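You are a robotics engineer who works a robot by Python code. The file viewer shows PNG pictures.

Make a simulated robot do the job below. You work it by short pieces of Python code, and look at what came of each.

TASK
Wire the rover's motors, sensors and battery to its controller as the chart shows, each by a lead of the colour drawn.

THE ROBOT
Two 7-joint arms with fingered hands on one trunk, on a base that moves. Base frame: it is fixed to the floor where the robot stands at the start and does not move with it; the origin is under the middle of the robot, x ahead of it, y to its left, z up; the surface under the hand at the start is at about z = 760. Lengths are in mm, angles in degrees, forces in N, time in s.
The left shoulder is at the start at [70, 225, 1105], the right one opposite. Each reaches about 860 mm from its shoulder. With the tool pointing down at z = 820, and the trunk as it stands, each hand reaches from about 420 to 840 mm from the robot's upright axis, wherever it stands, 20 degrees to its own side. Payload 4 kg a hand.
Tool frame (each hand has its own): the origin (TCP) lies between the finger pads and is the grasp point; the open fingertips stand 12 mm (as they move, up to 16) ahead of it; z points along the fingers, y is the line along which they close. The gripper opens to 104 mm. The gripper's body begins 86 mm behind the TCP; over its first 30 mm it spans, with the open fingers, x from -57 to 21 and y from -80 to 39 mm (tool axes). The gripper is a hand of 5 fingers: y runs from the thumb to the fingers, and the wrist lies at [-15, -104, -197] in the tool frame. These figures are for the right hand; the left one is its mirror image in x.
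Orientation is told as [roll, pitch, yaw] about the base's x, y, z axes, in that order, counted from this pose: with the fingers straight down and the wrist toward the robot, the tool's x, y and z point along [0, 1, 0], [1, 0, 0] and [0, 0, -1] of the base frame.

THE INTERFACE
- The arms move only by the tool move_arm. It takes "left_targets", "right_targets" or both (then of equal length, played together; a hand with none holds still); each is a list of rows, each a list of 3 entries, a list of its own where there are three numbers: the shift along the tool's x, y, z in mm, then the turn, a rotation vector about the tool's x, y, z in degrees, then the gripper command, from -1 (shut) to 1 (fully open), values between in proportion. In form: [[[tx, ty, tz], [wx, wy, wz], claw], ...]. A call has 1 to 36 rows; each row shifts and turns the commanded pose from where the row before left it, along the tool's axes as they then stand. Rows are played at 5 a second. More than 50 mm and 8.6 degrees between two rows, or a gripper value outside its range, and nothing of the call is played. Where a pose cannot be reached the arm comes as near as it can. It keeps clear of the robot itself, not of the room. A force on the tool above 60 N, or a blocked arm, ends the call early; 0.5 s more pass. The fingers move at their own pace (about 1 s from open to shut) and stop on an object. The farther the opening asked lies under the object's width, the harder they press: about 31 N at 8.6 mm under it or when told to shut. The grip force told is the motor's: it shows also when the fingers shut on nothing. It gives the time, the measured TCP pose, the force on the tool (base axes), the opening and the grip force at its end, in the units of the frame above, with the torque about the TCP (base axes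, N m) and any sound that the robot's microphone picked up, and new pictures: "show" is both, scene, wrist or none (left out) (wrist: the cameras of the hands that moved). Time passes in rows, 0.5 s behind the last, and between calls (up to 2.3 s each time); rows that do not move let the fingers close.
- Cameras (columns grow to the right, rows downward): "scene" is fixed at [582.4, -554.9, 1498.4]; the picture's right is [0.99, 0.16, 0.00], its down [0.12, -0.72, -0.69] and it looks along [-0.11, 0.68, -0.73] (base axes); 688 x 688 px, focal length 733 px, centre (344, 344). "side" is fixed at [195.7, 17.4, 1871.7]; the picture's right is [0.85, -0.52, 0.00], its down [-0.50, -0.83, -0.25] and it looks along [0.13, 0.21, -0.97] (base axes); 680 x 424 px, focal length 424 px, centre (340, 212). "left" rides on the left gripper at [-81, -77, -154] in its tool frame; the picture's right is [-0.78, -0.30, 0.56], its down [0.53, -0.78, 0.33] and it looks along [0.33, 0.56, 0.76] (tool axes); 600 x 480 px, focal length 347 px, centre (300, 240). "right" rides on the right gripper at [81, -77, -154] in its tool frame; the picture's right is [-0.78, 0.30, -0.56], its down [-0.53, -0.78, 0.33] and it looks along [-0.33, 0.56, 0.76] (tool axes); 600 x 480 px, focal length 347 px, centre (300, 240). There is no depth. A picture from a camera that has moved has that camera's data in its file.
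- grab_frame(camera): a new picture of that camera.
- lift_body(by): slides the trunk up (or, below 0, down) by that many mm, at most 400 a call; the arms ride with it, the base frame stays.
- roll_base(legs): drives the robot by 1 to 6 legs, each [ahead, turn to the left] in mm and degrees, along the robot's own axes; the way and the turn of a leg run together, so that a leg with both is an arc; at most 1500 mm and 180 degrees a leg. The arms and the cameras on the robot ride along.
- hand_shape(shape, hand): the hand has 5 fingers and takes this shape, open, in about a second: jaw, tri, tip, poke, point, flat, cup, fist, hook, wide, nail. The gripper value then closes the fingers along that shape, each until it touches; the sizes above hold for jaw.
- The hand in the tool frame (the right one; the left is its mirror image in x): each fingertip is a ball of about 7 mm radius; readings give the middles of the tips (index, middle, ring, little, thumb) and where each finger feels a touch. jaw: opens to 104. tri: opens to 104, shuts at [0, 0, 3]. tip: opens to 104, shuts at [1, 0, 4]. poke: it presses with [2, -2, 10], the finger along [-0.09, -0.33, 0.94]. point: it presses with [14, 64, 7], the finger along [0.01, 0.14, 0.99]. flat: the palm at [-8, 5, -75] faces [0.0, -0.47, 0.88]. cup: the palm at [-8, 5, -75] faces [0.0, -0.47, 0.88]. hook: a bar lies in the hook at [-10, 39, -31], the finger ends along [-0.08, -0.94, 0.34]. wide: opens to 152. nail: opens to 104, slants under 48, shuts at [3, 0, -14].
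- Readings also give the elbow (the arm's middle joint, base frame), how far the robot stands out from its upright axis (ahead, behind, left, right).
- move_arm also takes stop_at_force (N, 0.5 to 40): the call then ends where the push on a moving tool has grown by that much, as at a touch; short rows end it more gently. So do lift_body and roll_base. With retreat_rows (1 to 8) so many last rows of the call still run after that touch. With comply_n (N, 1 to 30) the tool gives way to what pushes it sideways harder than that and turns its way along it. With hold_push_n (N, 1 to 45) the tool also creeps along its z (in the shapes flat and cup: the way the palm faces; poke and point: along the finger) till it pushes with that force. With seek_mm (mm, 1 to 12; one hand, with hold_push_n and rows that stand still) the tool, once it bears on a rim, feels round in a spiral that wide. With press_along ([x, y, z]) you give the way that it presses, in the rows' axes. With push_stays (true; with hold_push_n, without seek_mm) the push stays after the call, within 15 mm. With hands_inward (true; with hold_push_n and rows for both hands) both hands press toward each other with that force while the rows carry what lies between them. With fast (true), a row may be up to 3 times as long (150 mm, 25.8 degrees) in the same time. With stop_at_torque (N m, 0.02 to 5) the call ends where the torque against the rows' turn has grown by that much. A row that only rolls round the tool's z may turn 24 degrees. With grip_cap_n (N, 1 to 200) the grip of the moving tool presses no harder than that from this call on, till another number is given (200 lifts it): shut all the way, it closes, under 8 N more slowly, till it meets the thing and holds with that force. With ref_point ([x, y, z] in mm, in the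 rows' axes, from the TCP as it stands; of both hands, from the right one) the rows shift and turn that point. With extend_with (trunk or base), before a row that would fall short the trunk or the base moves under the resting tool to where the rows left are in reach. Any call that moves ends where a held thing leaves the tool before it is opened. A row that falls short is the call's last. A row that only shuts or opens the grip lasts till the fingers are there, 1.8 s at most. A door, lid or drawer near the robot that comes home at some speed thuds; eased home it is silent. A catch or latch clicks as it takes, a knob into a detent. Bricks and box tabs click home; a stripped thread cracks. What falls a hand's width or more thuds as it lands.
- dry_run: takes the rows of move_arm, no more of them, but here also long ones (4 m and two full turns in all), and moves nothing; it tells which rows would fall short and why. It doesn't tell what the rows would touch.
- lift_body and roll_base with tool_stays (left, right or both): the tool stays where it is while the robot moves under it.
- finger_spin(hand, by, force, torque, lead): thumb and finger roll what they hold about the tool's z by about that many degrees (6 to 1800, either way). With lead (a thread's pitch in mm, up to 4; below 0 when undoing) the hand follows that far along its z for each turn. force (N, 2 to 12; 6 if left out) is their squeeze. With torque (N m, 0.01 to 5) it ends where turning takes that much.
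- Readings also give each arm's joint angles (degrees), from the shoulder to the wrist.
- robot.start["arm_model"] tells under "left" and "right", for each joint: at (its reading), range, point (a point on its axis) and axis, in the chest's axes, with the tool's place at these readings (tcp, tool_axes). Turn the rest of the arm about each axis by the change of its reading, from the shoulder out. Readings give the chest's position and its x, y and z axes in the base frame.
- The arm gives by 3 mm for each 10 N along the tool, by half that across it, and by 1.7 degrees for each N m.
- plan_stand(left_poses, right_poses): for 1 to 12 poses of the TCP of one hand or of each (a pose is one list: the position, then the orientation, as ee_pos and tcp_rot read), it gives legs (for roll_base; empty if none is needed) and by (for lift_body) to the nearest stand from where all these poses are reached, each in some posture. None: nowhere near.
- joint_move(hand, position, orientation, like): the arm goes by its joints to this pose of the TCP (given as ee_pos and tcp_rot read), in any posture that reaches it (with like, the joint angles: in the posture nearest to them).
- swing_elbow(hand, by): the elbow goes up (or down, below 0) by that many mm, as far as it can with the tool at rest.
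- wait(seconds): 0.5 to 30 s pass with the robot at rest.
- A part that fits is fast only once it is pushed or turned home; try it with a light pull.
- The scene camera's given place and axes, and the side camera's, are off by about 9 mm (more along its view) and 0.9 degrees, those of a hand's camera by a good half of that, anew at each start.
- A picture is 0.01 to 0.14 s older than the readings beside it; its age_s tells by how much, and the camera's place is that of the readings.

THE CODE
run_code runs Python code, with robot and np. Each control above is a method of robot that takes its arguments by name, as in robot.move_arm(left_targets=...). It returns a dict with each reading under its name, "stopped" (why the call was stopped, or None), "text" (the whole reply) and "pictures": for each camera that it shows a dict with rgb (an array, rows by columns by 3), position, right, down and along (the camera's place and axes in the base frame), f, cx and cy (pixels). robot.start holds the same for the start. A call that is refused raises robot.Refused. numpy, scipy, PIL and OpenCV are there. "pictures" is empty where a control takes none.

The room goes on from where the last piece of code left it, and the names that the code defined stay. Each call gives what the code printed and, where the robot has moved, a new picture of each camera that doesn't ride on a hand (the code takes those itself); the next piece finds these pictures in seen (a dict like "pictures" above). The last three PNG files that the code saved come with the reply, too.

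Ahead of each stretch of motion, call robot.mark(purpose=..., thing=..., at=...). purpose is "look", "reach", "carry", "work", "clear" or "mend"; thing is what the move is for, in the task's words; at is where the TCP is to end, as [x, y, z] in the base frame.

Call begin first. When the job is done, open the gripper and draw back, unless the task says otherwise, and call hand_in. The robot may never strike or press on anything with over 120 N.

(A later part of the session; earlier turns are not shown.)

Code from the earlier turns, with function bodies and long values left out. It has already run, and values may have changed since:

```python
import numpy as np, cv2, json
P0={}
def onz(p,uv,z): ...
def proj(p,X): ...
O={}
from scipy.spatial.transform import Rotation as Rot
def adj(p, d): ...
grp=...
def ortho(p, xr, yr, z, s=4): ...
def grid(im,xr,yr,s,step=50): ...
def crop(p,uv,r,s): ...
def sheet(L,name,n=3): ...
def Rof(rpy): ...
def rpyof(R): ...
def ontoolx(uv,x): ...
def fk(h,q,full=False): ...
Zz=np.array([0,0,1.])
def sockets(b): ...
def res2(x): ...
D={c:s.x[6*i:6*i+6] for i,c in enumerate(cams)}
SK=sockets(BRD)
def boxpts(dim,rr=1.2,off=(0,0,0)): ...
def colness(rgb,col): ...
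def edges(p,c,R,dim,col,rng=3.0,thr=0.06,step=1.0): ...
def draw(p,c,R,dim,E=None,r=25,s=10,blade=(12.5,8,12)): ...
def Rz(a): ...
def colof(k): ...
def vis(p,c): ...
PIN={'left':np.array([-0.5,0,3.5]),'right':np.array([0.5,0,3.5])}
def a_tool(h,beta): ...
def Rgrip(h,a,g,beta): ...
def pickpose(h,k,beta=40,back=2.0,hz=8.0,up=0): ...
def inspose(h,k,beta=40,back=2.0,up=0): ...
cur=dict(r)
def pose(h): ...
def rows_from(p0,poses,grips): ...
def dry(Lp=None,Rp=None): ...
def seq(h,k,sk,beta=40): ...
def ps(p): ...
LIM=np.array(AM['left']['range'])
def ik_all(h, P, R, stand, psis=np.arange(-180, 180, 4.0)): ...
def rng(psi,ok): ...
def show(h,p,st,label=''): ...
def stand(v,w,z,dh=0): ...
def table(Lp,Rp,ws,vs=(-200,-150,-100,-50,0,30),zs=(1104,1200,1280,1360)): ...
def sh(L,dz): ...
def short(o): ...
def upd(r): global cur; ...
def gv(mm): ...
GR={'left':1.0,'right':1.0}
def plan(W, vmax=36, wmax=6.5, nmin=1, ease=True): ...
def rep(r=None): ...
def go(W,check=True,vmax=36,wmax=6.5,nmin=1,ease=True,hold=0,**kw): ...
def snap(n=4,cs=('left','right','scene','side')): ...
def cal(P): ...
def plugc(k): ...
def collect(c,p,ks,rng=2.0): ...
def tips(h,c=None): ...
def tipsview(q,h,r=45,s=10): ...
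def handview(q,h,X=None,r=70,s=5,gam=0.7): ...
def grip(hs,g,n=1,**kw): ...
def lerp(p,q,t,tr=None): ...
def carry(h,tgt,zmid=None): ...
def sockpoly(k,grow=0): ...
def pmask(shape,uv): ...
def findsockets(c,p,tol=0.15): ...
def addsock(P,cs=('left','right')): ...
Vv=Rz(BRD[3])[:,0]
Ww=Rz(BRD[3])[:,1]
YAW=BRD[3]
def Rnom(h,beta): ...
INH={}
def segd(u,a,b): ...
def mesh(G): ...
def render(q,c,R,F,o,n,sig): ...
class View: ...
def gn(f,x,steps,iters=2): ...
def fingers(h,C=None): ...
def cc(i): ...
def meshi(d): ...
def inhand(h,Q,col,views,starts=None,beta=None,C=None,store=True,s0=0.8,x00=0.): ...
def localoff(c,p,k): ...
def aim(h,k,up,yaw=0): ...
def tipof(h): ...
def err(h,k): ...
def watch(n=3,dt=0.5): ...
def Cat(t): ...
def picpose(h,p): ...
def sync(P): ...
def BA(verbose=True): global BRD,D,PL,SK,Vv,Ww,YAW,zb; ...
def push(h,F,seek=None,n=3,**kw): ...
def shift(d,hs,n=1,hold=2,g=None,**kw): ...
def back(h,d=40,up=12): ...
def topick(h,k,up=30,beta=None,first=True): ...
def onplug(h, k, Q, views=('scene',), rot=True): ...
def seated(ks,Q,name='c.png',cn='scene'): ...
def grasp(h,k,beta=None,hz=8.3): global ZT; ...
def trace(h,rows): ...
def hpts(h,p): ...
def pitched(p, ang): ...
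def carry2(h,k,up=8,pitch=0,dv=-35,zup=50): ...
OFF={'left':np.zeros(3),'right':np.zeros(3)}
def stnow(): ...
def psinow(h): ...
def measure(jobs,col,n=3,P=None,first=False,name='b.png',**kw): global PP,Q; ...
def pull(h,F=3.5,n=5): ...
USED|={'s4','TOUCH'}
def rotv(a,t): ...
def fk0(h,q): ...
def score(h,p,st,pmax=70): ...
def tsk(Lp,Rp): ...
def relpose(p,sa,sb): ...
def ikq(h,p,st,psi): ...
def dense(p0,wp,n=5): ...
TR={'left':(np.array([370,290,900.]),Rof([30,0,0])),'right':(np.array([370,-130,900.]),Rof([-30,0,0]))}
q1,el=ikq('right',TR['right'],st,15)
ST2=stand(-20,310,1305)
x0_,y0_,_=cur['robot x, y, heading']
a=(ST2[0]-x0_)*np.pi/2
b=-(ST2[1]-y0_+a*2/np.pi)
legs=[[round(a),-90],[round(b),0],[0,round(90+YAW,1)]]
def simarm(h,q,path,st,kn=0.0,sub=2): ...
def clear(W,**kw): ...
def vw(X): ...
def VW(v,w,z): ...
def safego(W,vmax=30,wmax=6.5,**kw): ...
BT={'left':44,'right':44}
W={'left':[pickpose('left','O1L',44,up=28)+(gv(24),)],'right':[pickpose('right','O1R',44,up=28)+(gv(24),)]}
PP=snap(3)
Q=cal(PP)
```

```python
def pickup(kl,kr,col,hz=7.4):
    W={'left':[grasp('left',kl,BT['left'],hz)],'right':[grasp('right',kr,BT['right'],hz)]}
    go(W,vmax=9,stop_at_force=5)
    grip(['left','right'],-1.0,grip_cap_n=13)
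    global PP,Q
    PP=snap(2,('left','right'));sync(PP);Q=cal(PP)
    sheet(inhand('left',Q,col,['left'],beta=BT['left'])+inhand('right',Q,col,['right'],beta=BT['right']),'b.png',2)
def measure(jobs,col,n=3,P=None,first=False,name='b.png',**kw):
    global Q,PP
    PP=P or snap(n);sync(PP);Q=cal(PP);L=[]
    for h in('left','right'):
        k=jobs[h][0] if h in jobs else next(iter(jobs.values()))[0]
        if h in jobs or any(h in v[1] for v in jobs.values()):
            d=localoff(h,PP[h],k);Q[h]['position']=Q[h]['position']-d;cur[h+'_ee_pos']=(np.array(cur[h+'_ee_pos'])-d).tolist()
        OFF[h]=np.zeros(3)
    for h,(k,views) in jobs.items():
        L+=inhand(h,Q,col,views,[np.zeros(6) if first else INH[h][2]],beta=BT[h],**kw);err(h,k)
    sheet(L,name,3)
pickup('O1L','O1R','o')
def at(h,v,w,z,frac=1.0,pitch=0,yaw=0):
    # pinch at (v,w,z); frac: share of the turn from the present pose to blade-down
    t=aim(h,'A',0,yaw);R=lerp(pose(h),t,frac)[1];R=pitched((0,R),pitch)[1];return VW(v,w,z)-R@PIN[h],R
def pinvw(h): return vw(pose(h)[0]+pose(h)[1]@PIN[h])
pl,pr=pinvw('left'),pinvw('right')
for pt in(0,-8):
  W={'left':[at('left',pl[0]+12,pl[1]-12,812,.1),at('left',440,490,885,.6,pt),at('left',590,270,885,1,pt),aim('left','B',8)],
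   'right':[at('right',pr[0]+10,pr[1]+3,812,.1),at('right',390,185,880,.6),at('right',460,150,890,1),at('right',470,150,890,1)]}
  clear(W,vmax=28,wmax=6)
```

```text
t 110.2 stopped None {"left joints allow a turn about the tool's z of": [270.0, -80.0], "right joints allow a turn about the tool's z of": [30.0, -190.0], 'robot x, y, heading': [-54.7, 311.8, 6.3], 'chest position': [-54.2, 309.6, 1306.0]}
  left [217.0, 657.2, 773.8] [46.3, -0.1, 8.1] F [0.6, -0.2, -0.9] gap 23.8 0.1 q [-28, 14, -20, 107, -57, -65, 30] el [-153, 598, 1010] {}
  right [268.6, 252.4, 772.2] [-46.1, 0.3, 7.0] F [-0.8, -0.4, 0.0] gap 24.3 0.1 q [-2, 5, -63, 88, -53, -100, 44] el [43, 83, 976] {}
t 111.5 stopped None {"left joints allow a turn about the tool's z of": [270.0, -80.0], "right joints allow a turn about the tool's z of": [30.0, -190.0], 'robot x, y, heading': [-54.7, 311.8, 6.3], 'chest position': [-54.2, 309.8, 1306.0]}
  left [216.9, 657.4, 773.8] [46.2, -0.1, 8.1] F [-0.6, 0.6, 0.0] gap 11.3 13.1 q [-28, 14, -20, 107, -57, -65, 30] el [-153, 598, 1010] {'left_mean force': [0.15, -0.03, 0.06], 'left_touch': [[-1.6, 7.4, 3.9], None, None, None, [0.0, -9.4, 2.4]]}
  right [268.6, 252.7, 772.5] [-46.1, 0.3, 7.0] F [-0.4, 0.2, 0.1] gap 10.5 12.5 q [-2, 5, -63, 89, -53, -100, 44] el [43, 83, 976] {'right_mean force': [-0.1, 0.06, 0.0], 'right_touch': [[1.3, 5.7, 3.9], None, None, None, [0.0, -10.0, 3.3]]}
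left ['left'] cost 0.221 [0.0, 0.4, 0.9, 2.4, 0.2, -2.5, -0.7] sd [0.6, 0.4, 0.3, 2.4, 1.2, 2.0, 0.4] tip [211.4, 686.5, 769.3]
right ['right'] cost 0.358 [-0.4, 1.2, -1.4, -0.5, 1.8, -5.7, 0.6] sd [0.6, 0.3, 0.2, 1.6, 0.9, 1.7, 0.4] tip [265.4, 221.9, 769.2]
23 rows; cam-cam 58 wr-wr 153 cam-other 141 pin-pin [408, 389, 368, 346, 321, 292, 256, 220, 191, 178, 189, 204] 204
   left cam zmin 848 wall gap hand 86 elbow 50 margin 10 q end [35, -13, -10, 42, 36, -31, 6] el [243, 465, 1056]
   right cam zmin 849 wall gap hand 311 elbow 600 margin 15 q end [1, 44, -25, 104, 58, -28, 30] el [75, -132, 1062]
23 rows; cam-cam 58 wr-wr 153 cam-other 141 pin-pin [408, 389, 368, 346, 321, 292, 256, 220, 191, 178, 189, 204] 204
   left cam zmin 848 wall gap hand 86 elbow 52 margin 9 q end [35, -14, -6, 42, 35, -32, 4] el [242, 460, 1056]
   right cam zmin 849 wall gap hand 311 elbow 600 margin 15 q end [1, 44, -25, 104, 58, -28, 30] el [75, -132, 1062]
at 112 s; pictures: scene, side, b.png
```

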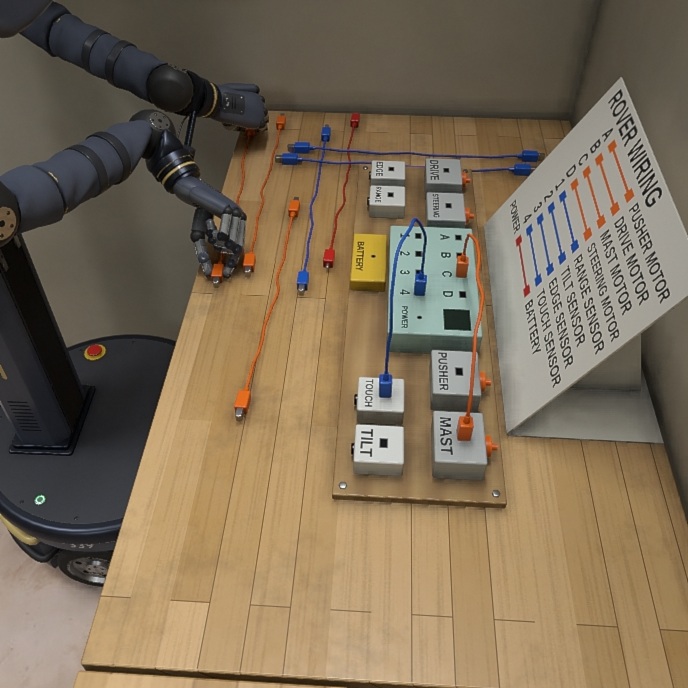

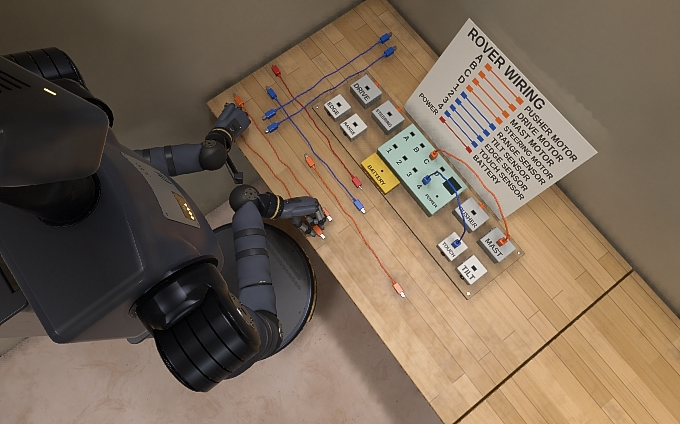

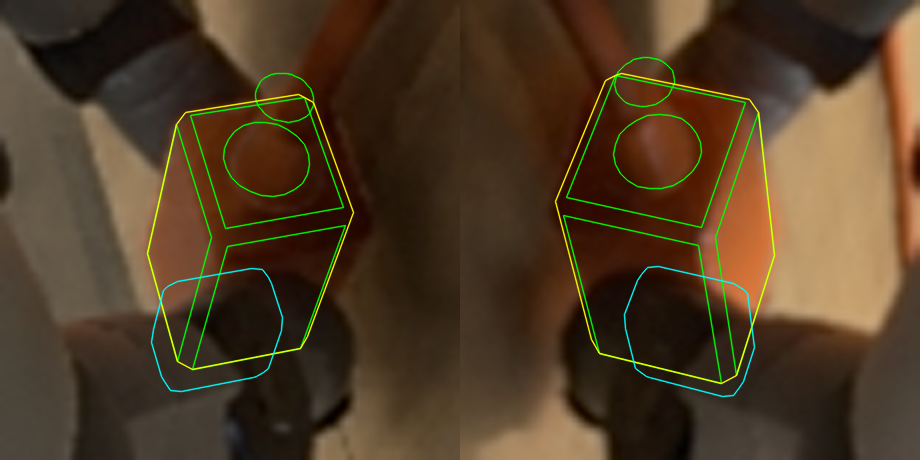

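```python
def nominal(h):
    ft=np.array(cur[h+'_fingertips']);mid=(ft[0]+ft[4])/2+np.array([0,.4,0]);R0_=Rnom(h,BT[h]);x=np.zeros(6);x[2]=INH[h][2][2]
    INH[h]=(mid+R0_@np.array([2,0,x[2]]),R0_,x)
nominal('left');nominal('right')
W={'left':[at('left',pl[0]+12,pl[1]-12,812,.1),at('left',440,490,885,.6),at('left',590,270,885,1),aim('left','B',8)],
   'right':[at('right',pr[0]+10,pr[1]+3,812,.1),at('right',390,185,880,.6),at('right',455,160,890,1),at('right',470,160,890,1)]}
robot.mark(purpose="carry",thing="orange lead for B to drive motor",at=W['left'][-1][0].round().tolist())
safego(W,vmax=28,wmax=6,hold=2)
J={'left':('B',['left','scene','right'])}
measure(J,'o')
def both(name='a.png',s=1.3): sheet([cv2.resize(PP[c]['rgb'],None,fx=s,fy=s) for c in('left','right')],name,2)
both()
```

```text
23 rows; cam-cam 58 wr-wr 153 cam-other 141 pin-pin [408, 389, 369, 347, 321, 291, 253, 216, 187, 175, 186, 200] 200
   left cam zmin 848 wall gap hand 86 elbow 50 margin 9 q end [38, -14, -6, 38, 37, -35, 2] el [255, 463, 1066]
   right cam zmin 849 wall gap hand 311 elbow 600 margin 15 q end [0, 34, -16, 103, 60, -42, 25] el [72, -92, 1031]
t 116.8 stopped None {"left joints allow a turn about the tool's z of": [0.0, 0.0], "right joints allow a turn about the tool's z of": [160.0, -170.0], 'robot x, y, heading': [-54.7, 311.8, 6.3], 'chest position': [-54.0, 309.6, 1305.6]}
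  left [621.8, 299.3, 848.7] [-43.9, 0.0, 5.4] F [-0.8, -0.6, -0.2] gap 11.8 14.0 q [44, -2, -46, 39, 59, -24, 23] el [224, 543, 1075] {'left_mean force': [-0.15, -0.07, -0.16], 'left_touch': [[-1.1, 6.9, 3.8], None, None, None, [-0.8, -9.0, 2.3]]}
  right [454.1, 199.6, 890.3] [44.3, -0.2, 4.9] F [0.8, 0.4, -0.3] gap 10.1 12.8 q [0, 36, -17, 103, 60, -40, 26] el [84, -91, 1034] {'right_mean force': [-0.32, -0.08, -0.47], 'right_touch': [[1.0, 6.8, 3.7], None, None, None, [0.6, -8.7, 3.1]]}
left sees ['s2', 's3', 'PUSHER'] offset [-1.11  0.96 -0.16] res 0.29
right sees ['PUSHER', 'DRIVE', 'EDGE'] offset [ 0.11  0.16 -0.47] res 0.92
left ['left', 'scene', 'right'] cost 0.460 [1.5, 0.4, 2.3, 1.6, -1.1, -1.5, 0.6, 0.2, 0.3, 0.6, 0.5] sd [0.3, 0.2, 0.1, 1.0, 0.4, 0.5, 0.2] tip [620.5, 293.9, 816.6]
left B tip v,w,z [-2.63 -1.69  4.95] tilt v,w [-1.4 -0.9] yaw -1.6
at 117 s; pictures: scene, side, b.png, a.png
```

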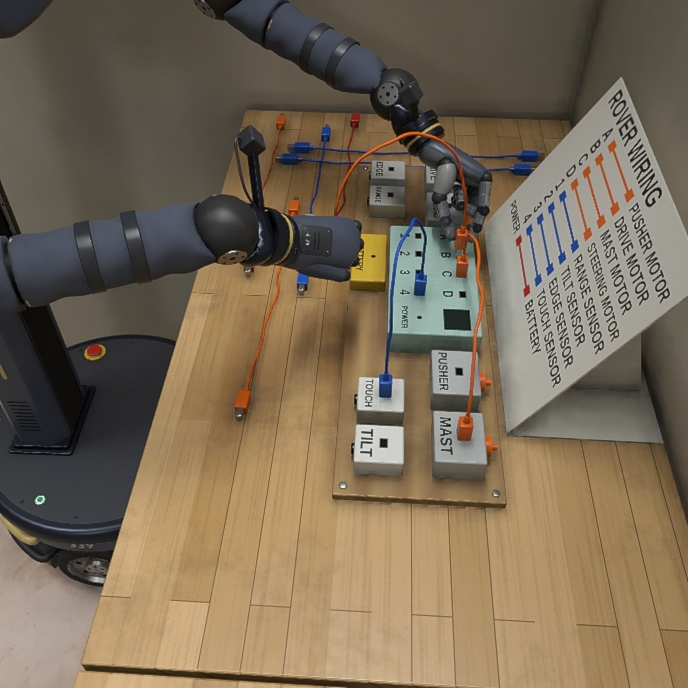

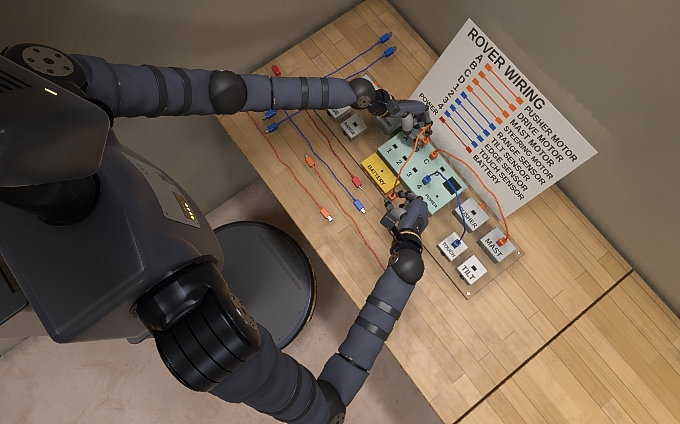

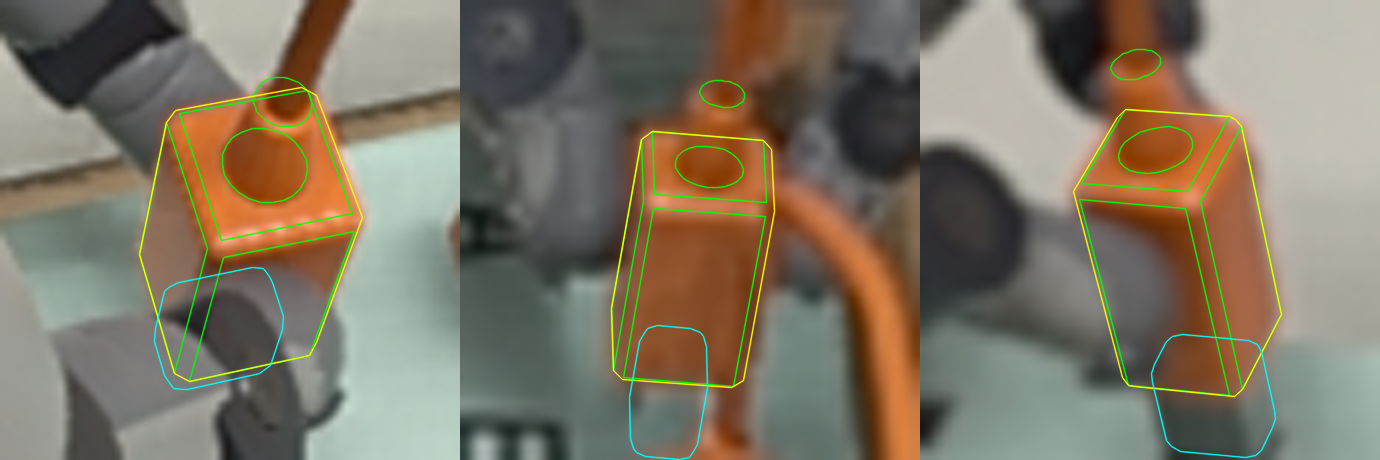

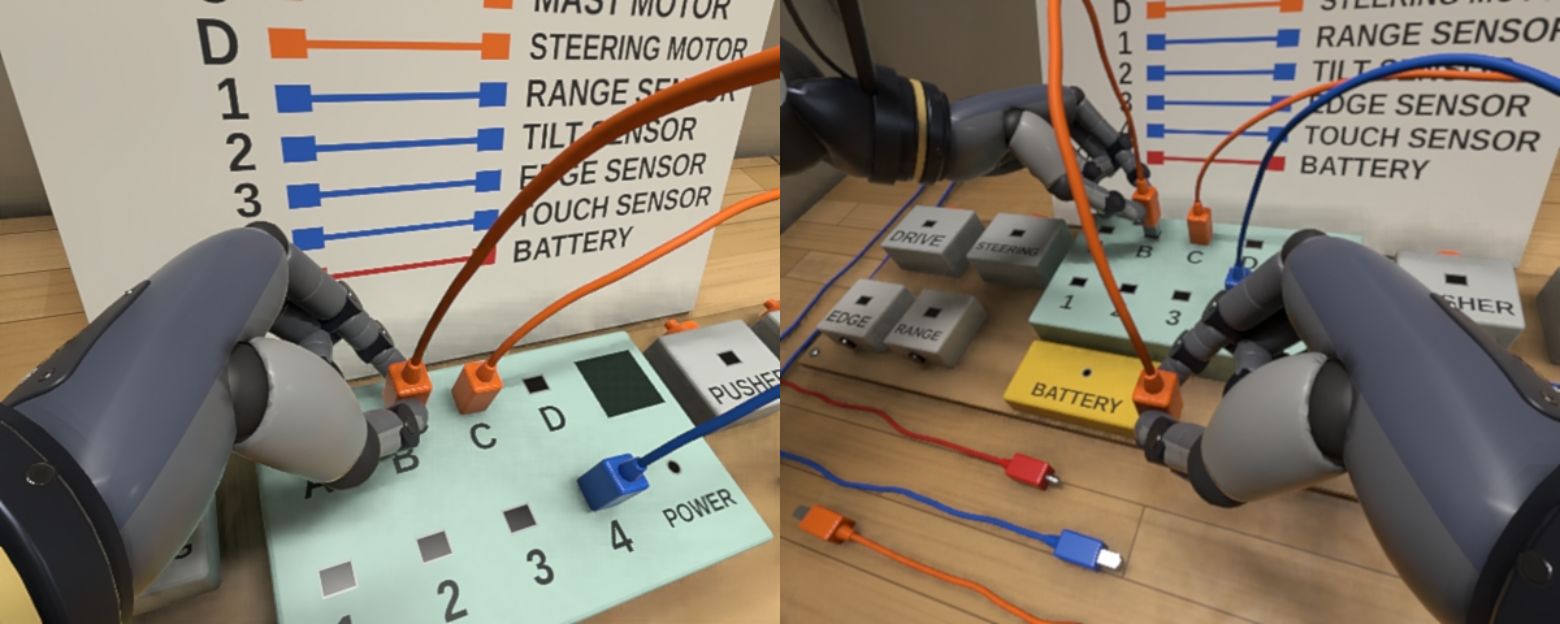

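```python
def tiperr(h,k):
    t,R=tipof(h);d=t-SK[k];return np.array([d@Vv,d@Ww,d[2]])
def enter(h,k):
    e=tiperr(h,k);t0=aim(h,k,min(e[2],0.5)-0.3);t1=aim(h,k,-6)
    return go({h:[t0,t1]},vmax=1.8,wmax=2,ease=False,stop_at_force=4.5,check=False)
robot.mark(purpose="work",thing="orange plug into controller socket B",at=aim('left','B',-12.5)[0].round().tolist())
go({'left':[aim('left','B',2)]},vmax=3,wmax=2.5,hold=1)
measure(J,'o',name='a.png')
enter('left','B')
measure(J,'o')
```

```text
t 117.8 stopped None {"left joints allow a turn about the tool's z of": [0.0, -60.0], 'robot x, y, heading': [-54.7, 311.8, 6.3], 'chest position': [-53.7, 308.8, 1306.3]}
  left [623.2, 300.6, 844.4] [-43.1, -1.6, 7.1] F [-0.4, -1.0, 0.5] gap 11.8 13.4 q [43, -1, -49, 40, 54, -21, 29] el [225, 546, 1074] {'left_touch': [[-0.7, 6.7, 3.6], None, None, None, [-0.7, -8.7, 1.8]]}
  right [454.2, 199.4, 890.1] [44.4, -0.1, 4.9] F [0.1, -0.3, -0.9] gap 10.1 12.8 q [0, 36, -17, 102, 60, -40, 26] el [83, -92, 1035] {'right_touch': [[1.1, 7.3, 3.6], None, None, None, [1.5, -9.1, 1.9]]}
left sees ['s1', 's2', 's3', 'POWER', 'PUSHER'] offset [ 0.14  1.28 -0.7 ] res 0.74
right sees ['PUSHER', 'DRIVE', 'EDGE'] offset [ 0.14  0.21 -0.43] res 0.83
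left ['left', 'scene', 'right'] cost 0.429 [1.0, 0.2, 2.1, 2.2, -1.1, -1.7, 0.6, 0.2, 0.4, 0.7, 0.3] sd [0.3, 0.2, 0.1, 1.0, 0.4, 0.6, 0.2] tip [623.6, 295.5, 814.7]
left B tip v,w,z [ 0.53 -0.37  2.96] tilt v,w [-0.1 -0.1] yaw -0.6
t 119.4 stopped None {"left joints allow a turn about the tool's z of": [0.0, 0.0], 'robot x, y, heading': [-54.7, 311.8, 6.3], 'chest position': [-54.5, 309.3, 1306.1]}
  left [623.2, 299.7, 837.4] [-43.1, -1.7, 7.5] F [-0.6, -0.7, 1.1] gap 10.8 12.9 q [43, -2, -49, 38, 56, -20, 27] el [228, 545, 1075] {'left_touch': [[-1.1, 6.8, 3.7], None, None, None, [-0.8, -8.9, 2.9]]}
  right [453.9, 199.4, 890.4] [44.3, -0.2, 5.0] F [0.6, -0.4, 0.5] gap 10.1 12.8 q [0, 36, -17, 102, 60, -40, 26] el [83, -92, 1035] {'right_touch': [[0.9, 7.7, 4.3], None, None, None, [1.4, -8.6, 3.5]]}
left sees ['s1', 's2', 's3', 'POWER'] offset [-0.81 -0.2  -0.65] res 0.7
right sees ['PUSHER', 'DRIVE', 'EDGE'] offset [ 0.22  0.27 -0.45] res 0.92
left ['left', 'scene', 'right'] cost 0.413 [0.7, 0.2, 2.0, 1.1, -1.2, -0.6, 0.7, 0.2, 0.2, 0.4, 0.2] sd [0.3, 0.2, 0.1, 1.0, 0.5, 0.6, 0.2] tip [623.3, 295.7, 806.2]
left B tip v,w,z [ 0.31 -0.14 -5.54] tilt v,w [ 1.  -0.3] yaw 1.0
at 119 s; pictures: scene, side, a.png, b.png
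```

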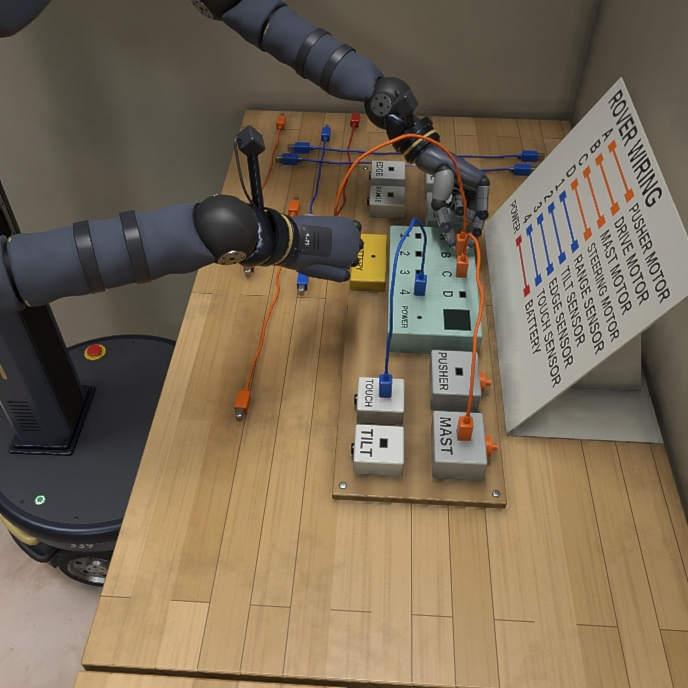

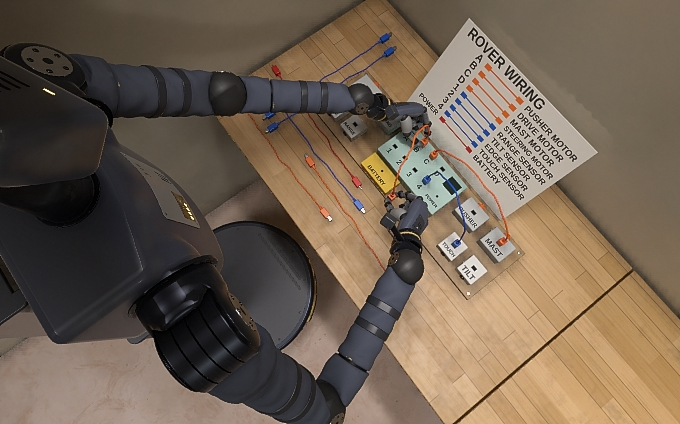

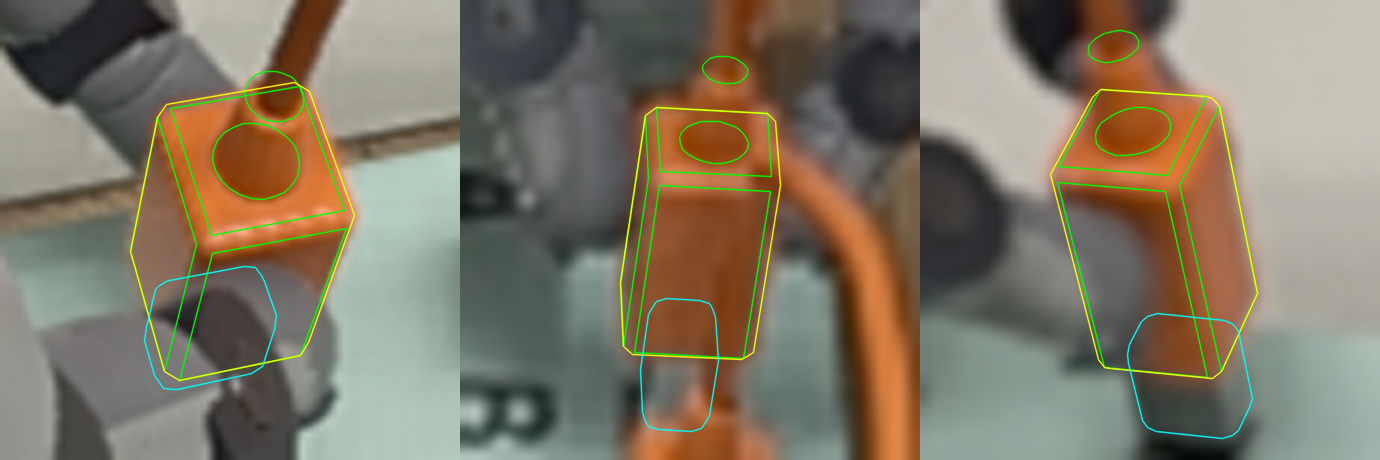

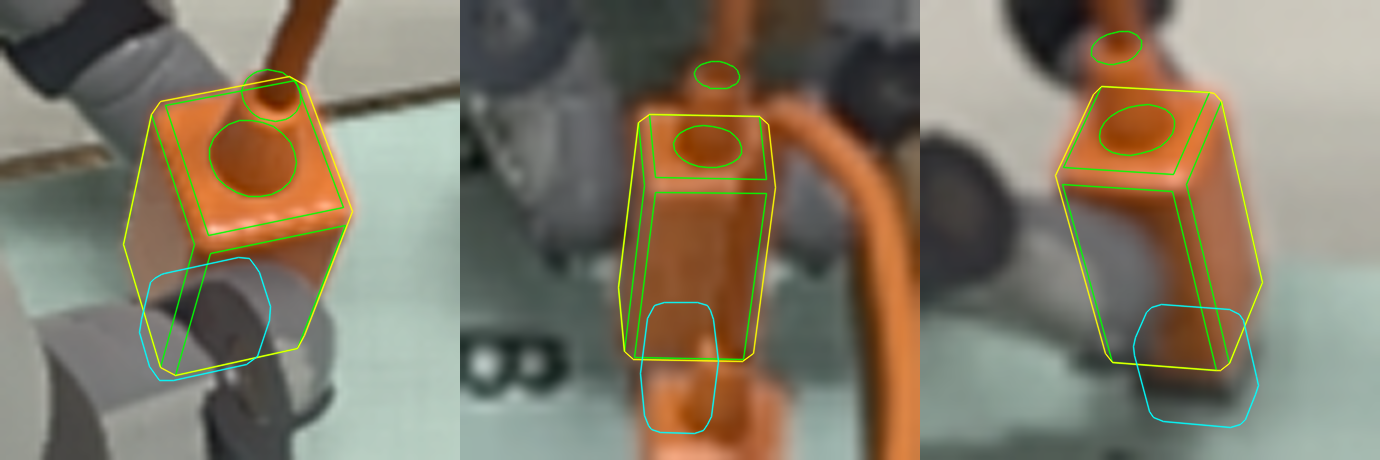

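```python
def home(h,F=16,n=10,side=1.0):
    R=pose(h)[1];d=(R.T@(-Zz)).tolist();lean=-R[:,2];lean[2]=0;lean/=np.linalg.norm(lean);s_=(R.T@(-lean*side/4)).tolist()
    rows=[[[0,0,0],[0,0,0],GR[h]]]+[[s_,[0,0,0],GR[h]]]*4+[[[0,0,0],[0,0,0],GR[h]]]*(n-5)
    z0=pose(h)[0][2];r=upd(robot.move_arm(**{h+'_targets':rows},hold_push_n=F,press_along=d))
    print(h,'home: heard',r.get('heard'),'F',r[h+'_ft_force'],'sank',round(z0-pose(h)[0][2],1),r['stopped'],'rot',r[h+'_tcp_rot']);return r.get('heard')
hd=home('left')
measure(J,'o',s0=1.3)
if hd and 'snap' in hd: pull('left',3,6)
```

```text
left home: heard snap F [-4.0, 2.0, 13.6] sank 9.9 None rot [-43.5, -2.1, 7.7]
left sees ['s1', 's2', 's3', 'POWER'] offset [-0.78  0.34 -0.17] res 0.15
right sees ['PUSHER', 'DRIVE', 'EDGE'] offset [0.95 0.53 0.22] res 0.66
left ['left', 'scene', 'right'] cost 0.386 [-1.6, 1.0, 0.8, 1.2, -1.4, -2.6, 1.0, 0.3, 0.4, 0.4, -0.6] sd [0.3, 0.2, 0.1, 1.0, 0.5, 0.6, 0.2] tip [622.7, 295.1, 799.4]
left B tip v,w,z [ -0.38  -0.66 -12.33] tilt v,w [-0.5 -0.9] yaw 1.0
left pull: force [-0.1, -1.1, -6.5] [-0.55, 0.12, -1.53] rose 4.0 None None
at 123 s; pictures: scene, side, b.png
```

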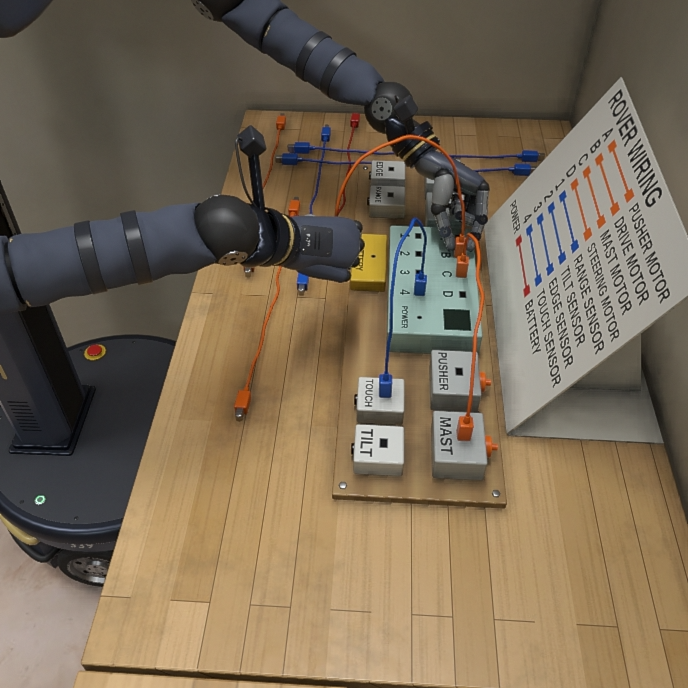

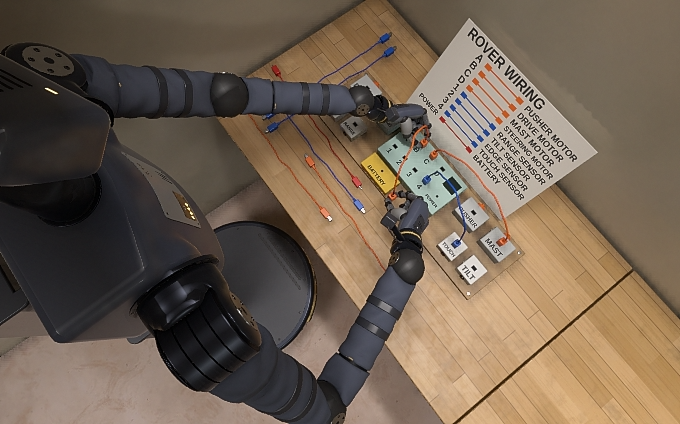

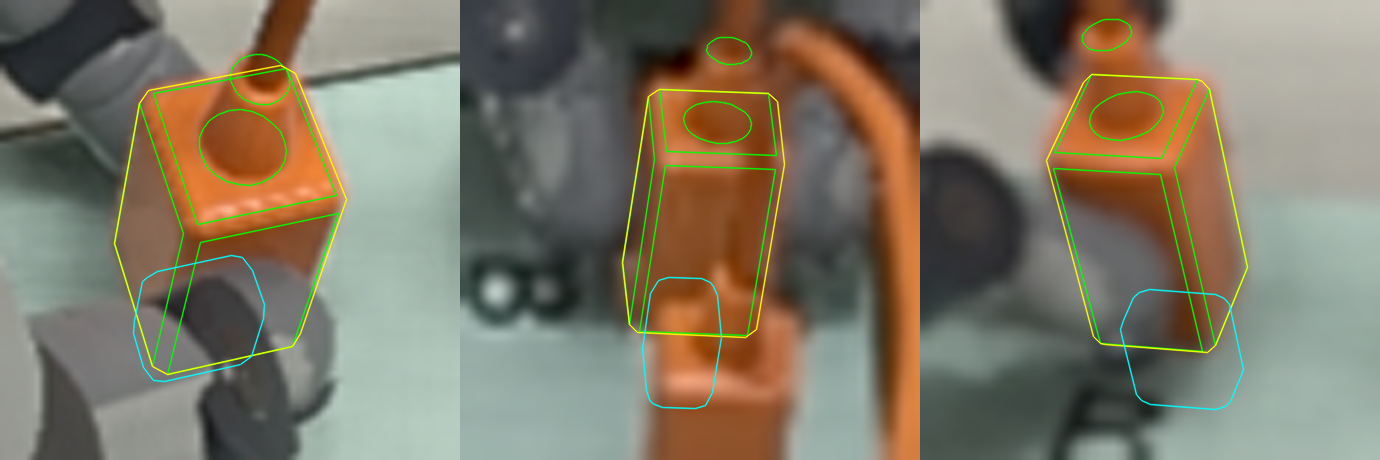

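```python
USED|={'B'}
def free(h,v,w,z,lean,yaw=0,pitch=0):
    # lean>0: outward (wrist away from the middle)
    R=Rz(YAW+yaw)@Rof([-lean if h=='left' else lean,0,0]);R=pitched((0,R),pitch)[1];return VW(v,w,z)-R@PIN[h],R
robot.mark(purpose="clear",thing="orange plug in B",at=back('left')[0].round().tolist())
grip(['left'],gv(26))
Q=cal(PP);sheet(inhand('right',Q,'o',['right'],beta=BT['right']),'c.png',1)
pr=pinvw('right')
W={'left':[back('left',45,15),free('left',560,380,890,28),free('left',470,480,865,5),free('left',440,500,850,0),free('left',440,500,850,0)],
   'right':[pose('right'),at('right',480,200,892),at('right',525,300,895),at('right',595,420,882),aim('right','DRIVE',8)]}
clear(W,vmax=28)
```

```text
t 125.2 stopped None {"left joints allow a turn about the tool's z of": [0.0, 0.0], 'robot x, y, heading': [-54.7, 311.8, 6.3], 'chest position': [-52.7, 309.6, 1306.4]}
  left [622.6, 300.2, 831.6] [-43.1, -1.5, 7.5] F [-0.3, -0.4, 0.4] gap 26.1 0.1 q [43, -3, -49, 36, 59, -18, 24] el [226, 537, 1076] {'left_mean force': [0.12, 0.01, -1.27]}
  right [454.1, 199.3, 890.0] [44.5, 0.0, 4.9] F [0.1, 0.4, 0.3] gap 10.0 12.9 q [0, 36, -17, 102, 60, -40, 26] el [84, -90, 1035] {'right_mean force': [-0.39, -0.08, -0.07], 'right_touch': [[0.0, 7.8, 4.2], None, None, None, [0.2, -8.5, 3.0]]}
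right ['right'] cost 0.359 [-0.6, 0.9, -3.9, -0.4, 1.0, -2.9, 0.9] sd [0.5, 0.2, 0.2, 1.2, 0.6, 1.1, 0.1] tip [451.6, 206.9, 860.9]
21 rows; cam-cam 151 wr-wr 283 cam-other 146 pin-pin [203, 210, 206, 199, 198, 197, 188, 175, 176, 188, 202] 202
   left cam zmin 1016 wall gap hand 165 elbow -76 margin 23 q end [18, 42, -50, 112, 9, -68, 57] el [130, 748, 1066]
   right cam zmin 1016 wall gap hand 300 elbow 505 margin 12 q end [40, -11, -32, 36, 38, -21, 26] el [267, 168, 1069]
at 125 s; pictures: scene, side, c.png
```

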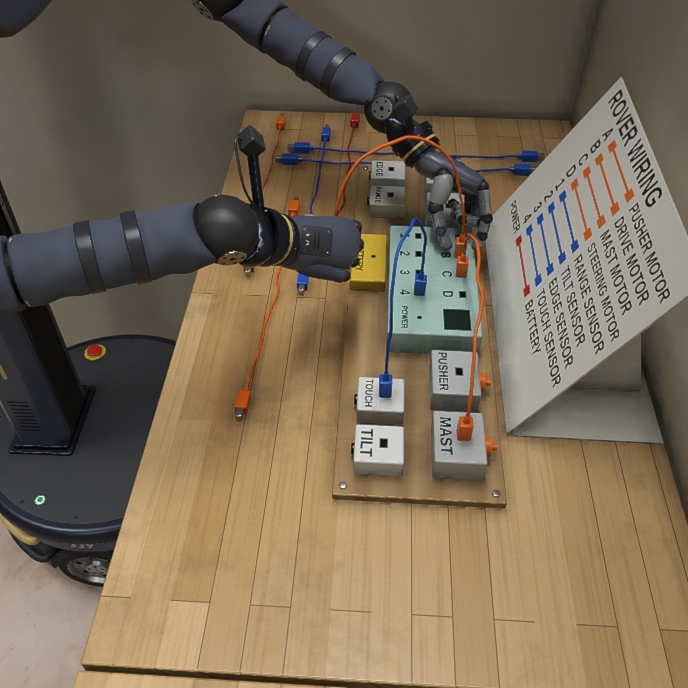

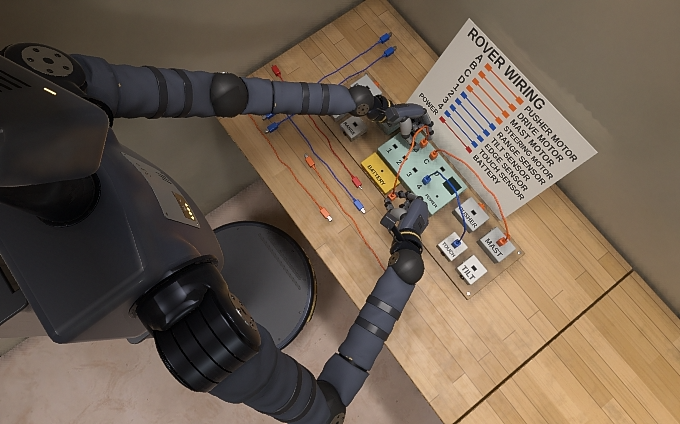

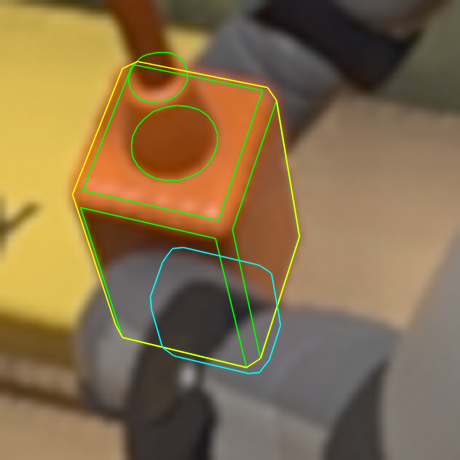

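```python
def elb(h,wp):
    o=simarm(h,cur[h+'_joint angles'],dense(pose(h),wp,4),stnow(),sub=1);return round(733-max(x[1]@Ww for x in o)-60),round(min(x[2] for x in o)),o[-1][0].round().astype(int).tolist()
for pt in(-20,0,20,35):
  for yw in(-20,0,20):
    for endl in(-25,):
        print(pt,yw,elb('left',[back('left',45,15),free('left',560,380,880,28,yw,pt),free('left',470,470,850,0,yw,pt),free('left',430,510,830,endl)]))
print(psinow('left'))
```

```text
-20 -20 (-64, 23, [34, 35, -77, 106, -2, -89, 63])
-20 0 (-44, 23, [33, 35, -75, 106, -3, -89, 62])
-20 20 (-41, 22, [31, 35, -73, 106, -4, -89, 60])
0 -20 (-78, 23, [24, 33, -65, 106, -8, -88, 54])
0 0 (-46, 23, [23, 32, -63, 106, -9, -88, 53])
0 20 (-25, 23, [21, 31, -61, 106, -10, -88, 51])
20 -20 (-47, 23, [7, 21, -42, 106, -21, -84, 35])
20 0 (1, 23, [7, 21, -42, 106, -21, -84, 35])
20 20 (32, 23, [6, 20, -40, 106, -22, -83, 33])
35 -20 (-26, 23, [-5, 1, -20, 106, -33, -72, 13])
35 0 (47, 23, [-3, 5, -23, 106, -31, -74, 16])
35 20 (82, 12, [-4, 3, -22, 106, -32, -73, 14])
36.0
at 125 s; pictures: none, as the robot has not moved
```

```python
INH['right']=(INH['right'][0],INH['right'][1],INH['right'][2])
W={'left':[back('left',45,15),free('left',560,380,885,26,15,32),free('left',470,480,860,-2,15,30),free('left',420,520,835,-22,4,8),free('left',415,520,830,-25)],
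   'right':[pose('right'),at('right',475,190,892),at('right',515,285,895),at('right',585,400,885),aim('right','DRIVE',8)]}
robot.mark(purpose="carry",thing="orange lead for B to drive motor",at=W['right'][-1][0].round().tolist())
safego(W,vmax=28,hold=2)
J={'right':('DRIVE',['right','left'])}
measure(J,'o');both()
```

```text
23 rows; cam-cam 185 wr-wr 258 cam-other 170 pin-pin [203, 210, 211, 207, 210, 208, 205, 202, 206, 211, 221, 231] 231
   left cam zmin 944 wall gap hand 176 elbow 91 margin 23 q end [-6, 6, -22, 109, -31, -74, 15] el [25, 564, 977]
   right cam zmin 1016 wall gap hand 300 elbow 505 margin 12 q end [40, -11, -32, 36, 38, -21, 26] el [266, 168, 1069]
t 130.4 stopped None {"left joints allow a turn about the tool's z of": [200.0, -60.0], "right joints allow a turn about the tool's z of": [30.0, 0.0], 'robot x, y, heading': [-54.7, 311.8, 6.3], 'chest position': [-52.9, 309.8, 1306.4]}
  left [364.6, 553.8, 835.3] [25.0, 0.1, 5.5] F [-0.6, -0.1, -0.1] gap 26.1 0.0 q [-1, 14, -31, 109, -27, -79, 24] el [-7, 614, 983] {'left_mean force': [-0.38, -0.58, -0.27]}
  right [592.0, 514.5, 845.9] [42.9, -3.3, 5.0] F [-0.2, 0.0, 0.2] gap 10.3 13.6 q [44, -6, -52, 36, 42, -17, 42] el [267, 169, 1079] {'right_mean force': [-0.11, -0.2, -0.34], 'right_touch': [[2.1, 6.4, 4.4], None, None, None, [1.2, -10.3, 3.6]]}
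left sees ['EDGE'] offset [0.01 1.14 0.23] res 0.27
no sockets seen
right ['right', 'left'] cost 0.264 [0.2, 0.3, -1.3, -1.1, 0.9, -0.5, 0.7, 0.2, 0.9] sd [0.4, 0.2, 0.1, 1.2, 0.4, 0.8, 0.2] tip [591.8, 518.7, 816.9]
right DRIVE tip v,w,z [ 0.71 -2.18  9.18] tilt v,w [ 2.7 -0.2] yaw 0.8
at 131 s; pictures: scene, side, b.png, a.png
```

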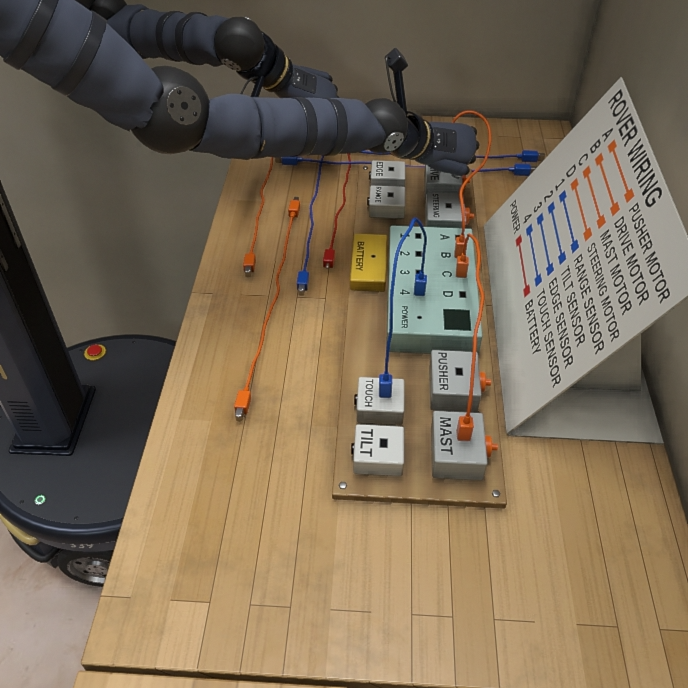

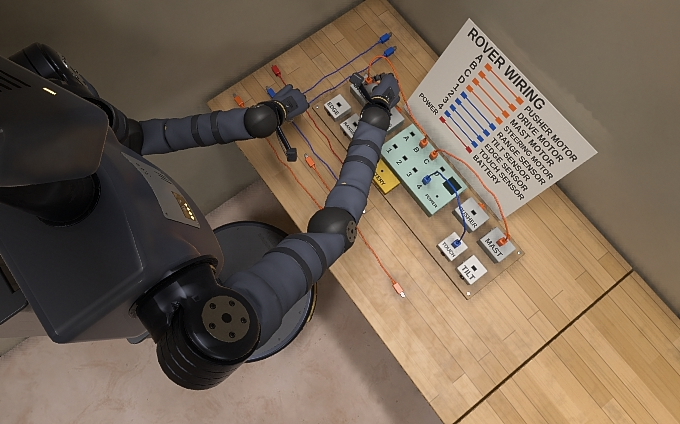

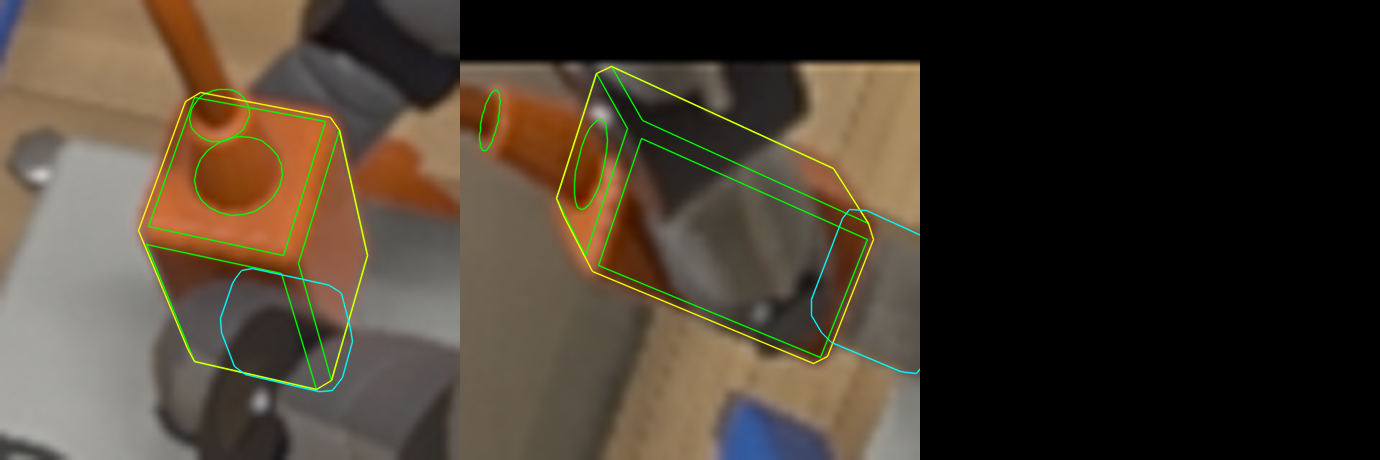

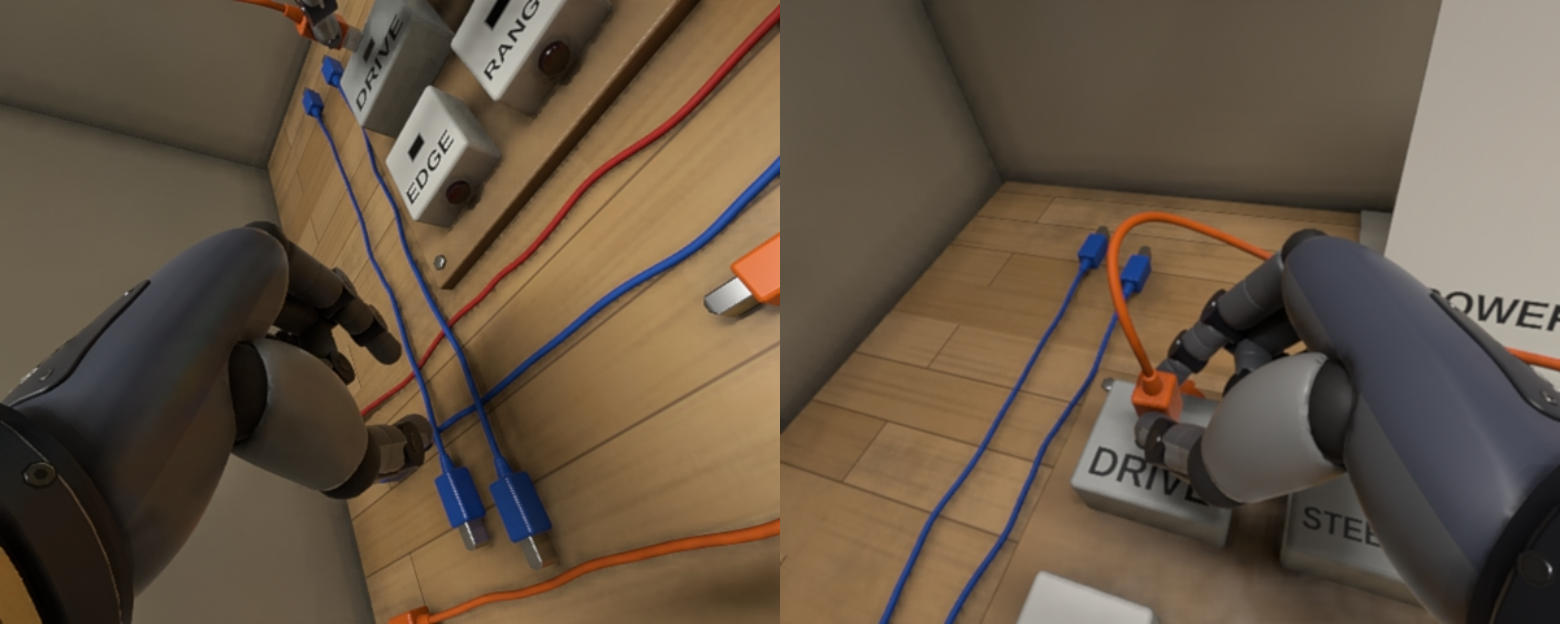

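```python
def orthoB(q,X,half=(38,45),s=3):
    a=np.arange(half[0],-half[0],-1/s);b=np.arange(half[1],-half[1],-1/s);A_,B_=np.meshgrid(a,b,indexing='ij')
    G_=X+A_[...,None]*Vv+B_[...,None]*Ww;uv=proj(q,G_.reshape(-1,3)).reshape(*A_.shape,2).astype(np.float32)-.5
    return cv2.remap(q['rgb'],uv[...,0],uv[...,1],cv2.INTER_CUBIC),uv
REF={}
for k in('DRIVE','STEERING','EDGE','RANGE','BATTERY','PUSHER','TILT'):
    c='right' if k in('PUSHER','TILT') else 'left';q=adj(P0[c],D[c]);X=onz(q,O[c][k],SK[k][2]);REF[k]=orthoB(q,X)[0]
def handmask(h,q):
    m=np.zeros(q['rgb'].shape[:2],np.uint8)
    poly=np.array([(600,300),(420,170),(380,165),(330,215),(268,270),(262,345),(285,375),(330,400),(430,400),(480,480),(600,480)])
    if h=='left':poly[:,0]=600-poly[:,0]
    cv2.fillPoly(m,[poly.astype(np.int32)],1);return m
def labeloff(h,p,k,show=None):
    q=adj(p,D[h]);im,uv=orthoB(q,SK[k]);hm=cv2.remap(handmask(h,q),uv[...,0],uv[...,1],cv2.INTER_NEAREST,borderValue=1)
    sat=(np.abs(colness(im,'o'))>.17)|(colness(im,'b')>.1) if k!='BATTERY' else colness(im,'o')>.25
    box=np.zeros(hm.shape,bool);hv,hw=(24,30) if grp[k]=='mot' else (20,24) if grp[k]=='sen' else (14,42)
    box[(38-hv)*3:(38+33)*3,(45-hw)*3:(45+hw)*3]=True
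    m=box&(cv2.dilate((hm|sat).astype(np.uint8),np.ones((7,7)))==0)
    def feat(a):
        g=np.log(cv2.cvtColor(a,cv2.COLOR_RGB2GRAY).astype(np.float32)+20);return cv2.GaussianBlur(g,(0,0),2.2)-cv2.GaussianBlur(g,(0,0),6)
    A_,B_=feat(im),feat(REF[k]);best=[]
    for dv in np.arange(-3,3.01,1/6):
        for dw in np.arange(-3,3.01,1/6):
            Bs=cv2.warpAffine(B_,np.float32([[1,0,-dw*3],[0,1,-dv*3]]),B_.shape[::-1]);a,b=A_[m],Bs[m];best.append((a@b/np.sqrt((a@a)*(b@b)),dv,dw))
    sc,dv,dw=max(best);print(h,k,'label offset v,w %.2f %.2f score %.2f px %d'%(dv,dw,sc,m.sum()))
    if show: sheet([im,REF[k],(im*m[...,None]).astype(np.uint8)],show,3)
    return dv*Vv+dw*Ww,sc
_lo=localoff
def localoff(c,p,k):
    o=findsockets(c,p)
    near=[j for j in o if np.linalg.norm(SK[j]-SK[k])<170]
    if not near and k in REF and c in('left','right'):
        d,sc=labeloff(c,p,k,'c.png')
        if sc>.7:return d
    return _lo(c,p,k)
measure(J,'o',P=PP)
```

```text
left sees ['EDGE'] offset [0.01 1.14 0.23] res 0.27
right DRIVE label offset v,w 1.33 0.67 score 0.96 px 7135
right ['right', 'left'] cost 0.259 [0.1, 0.2, -1.3, -1.9, 0.9, -0.5, 0.8, -0.1, 1.0] sd [0.4, 0.2, 0.2, 1.2, 0.5, 0.9, 0.2] tip [590.4, 517.8, 816.9]
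right DRIVE tip v,w,z [-0.73 -2.9   9.24] tilt v,w [ 2.6 -0.2] yaw 1.6
at 131 s; pictures: c.png, b.png
```

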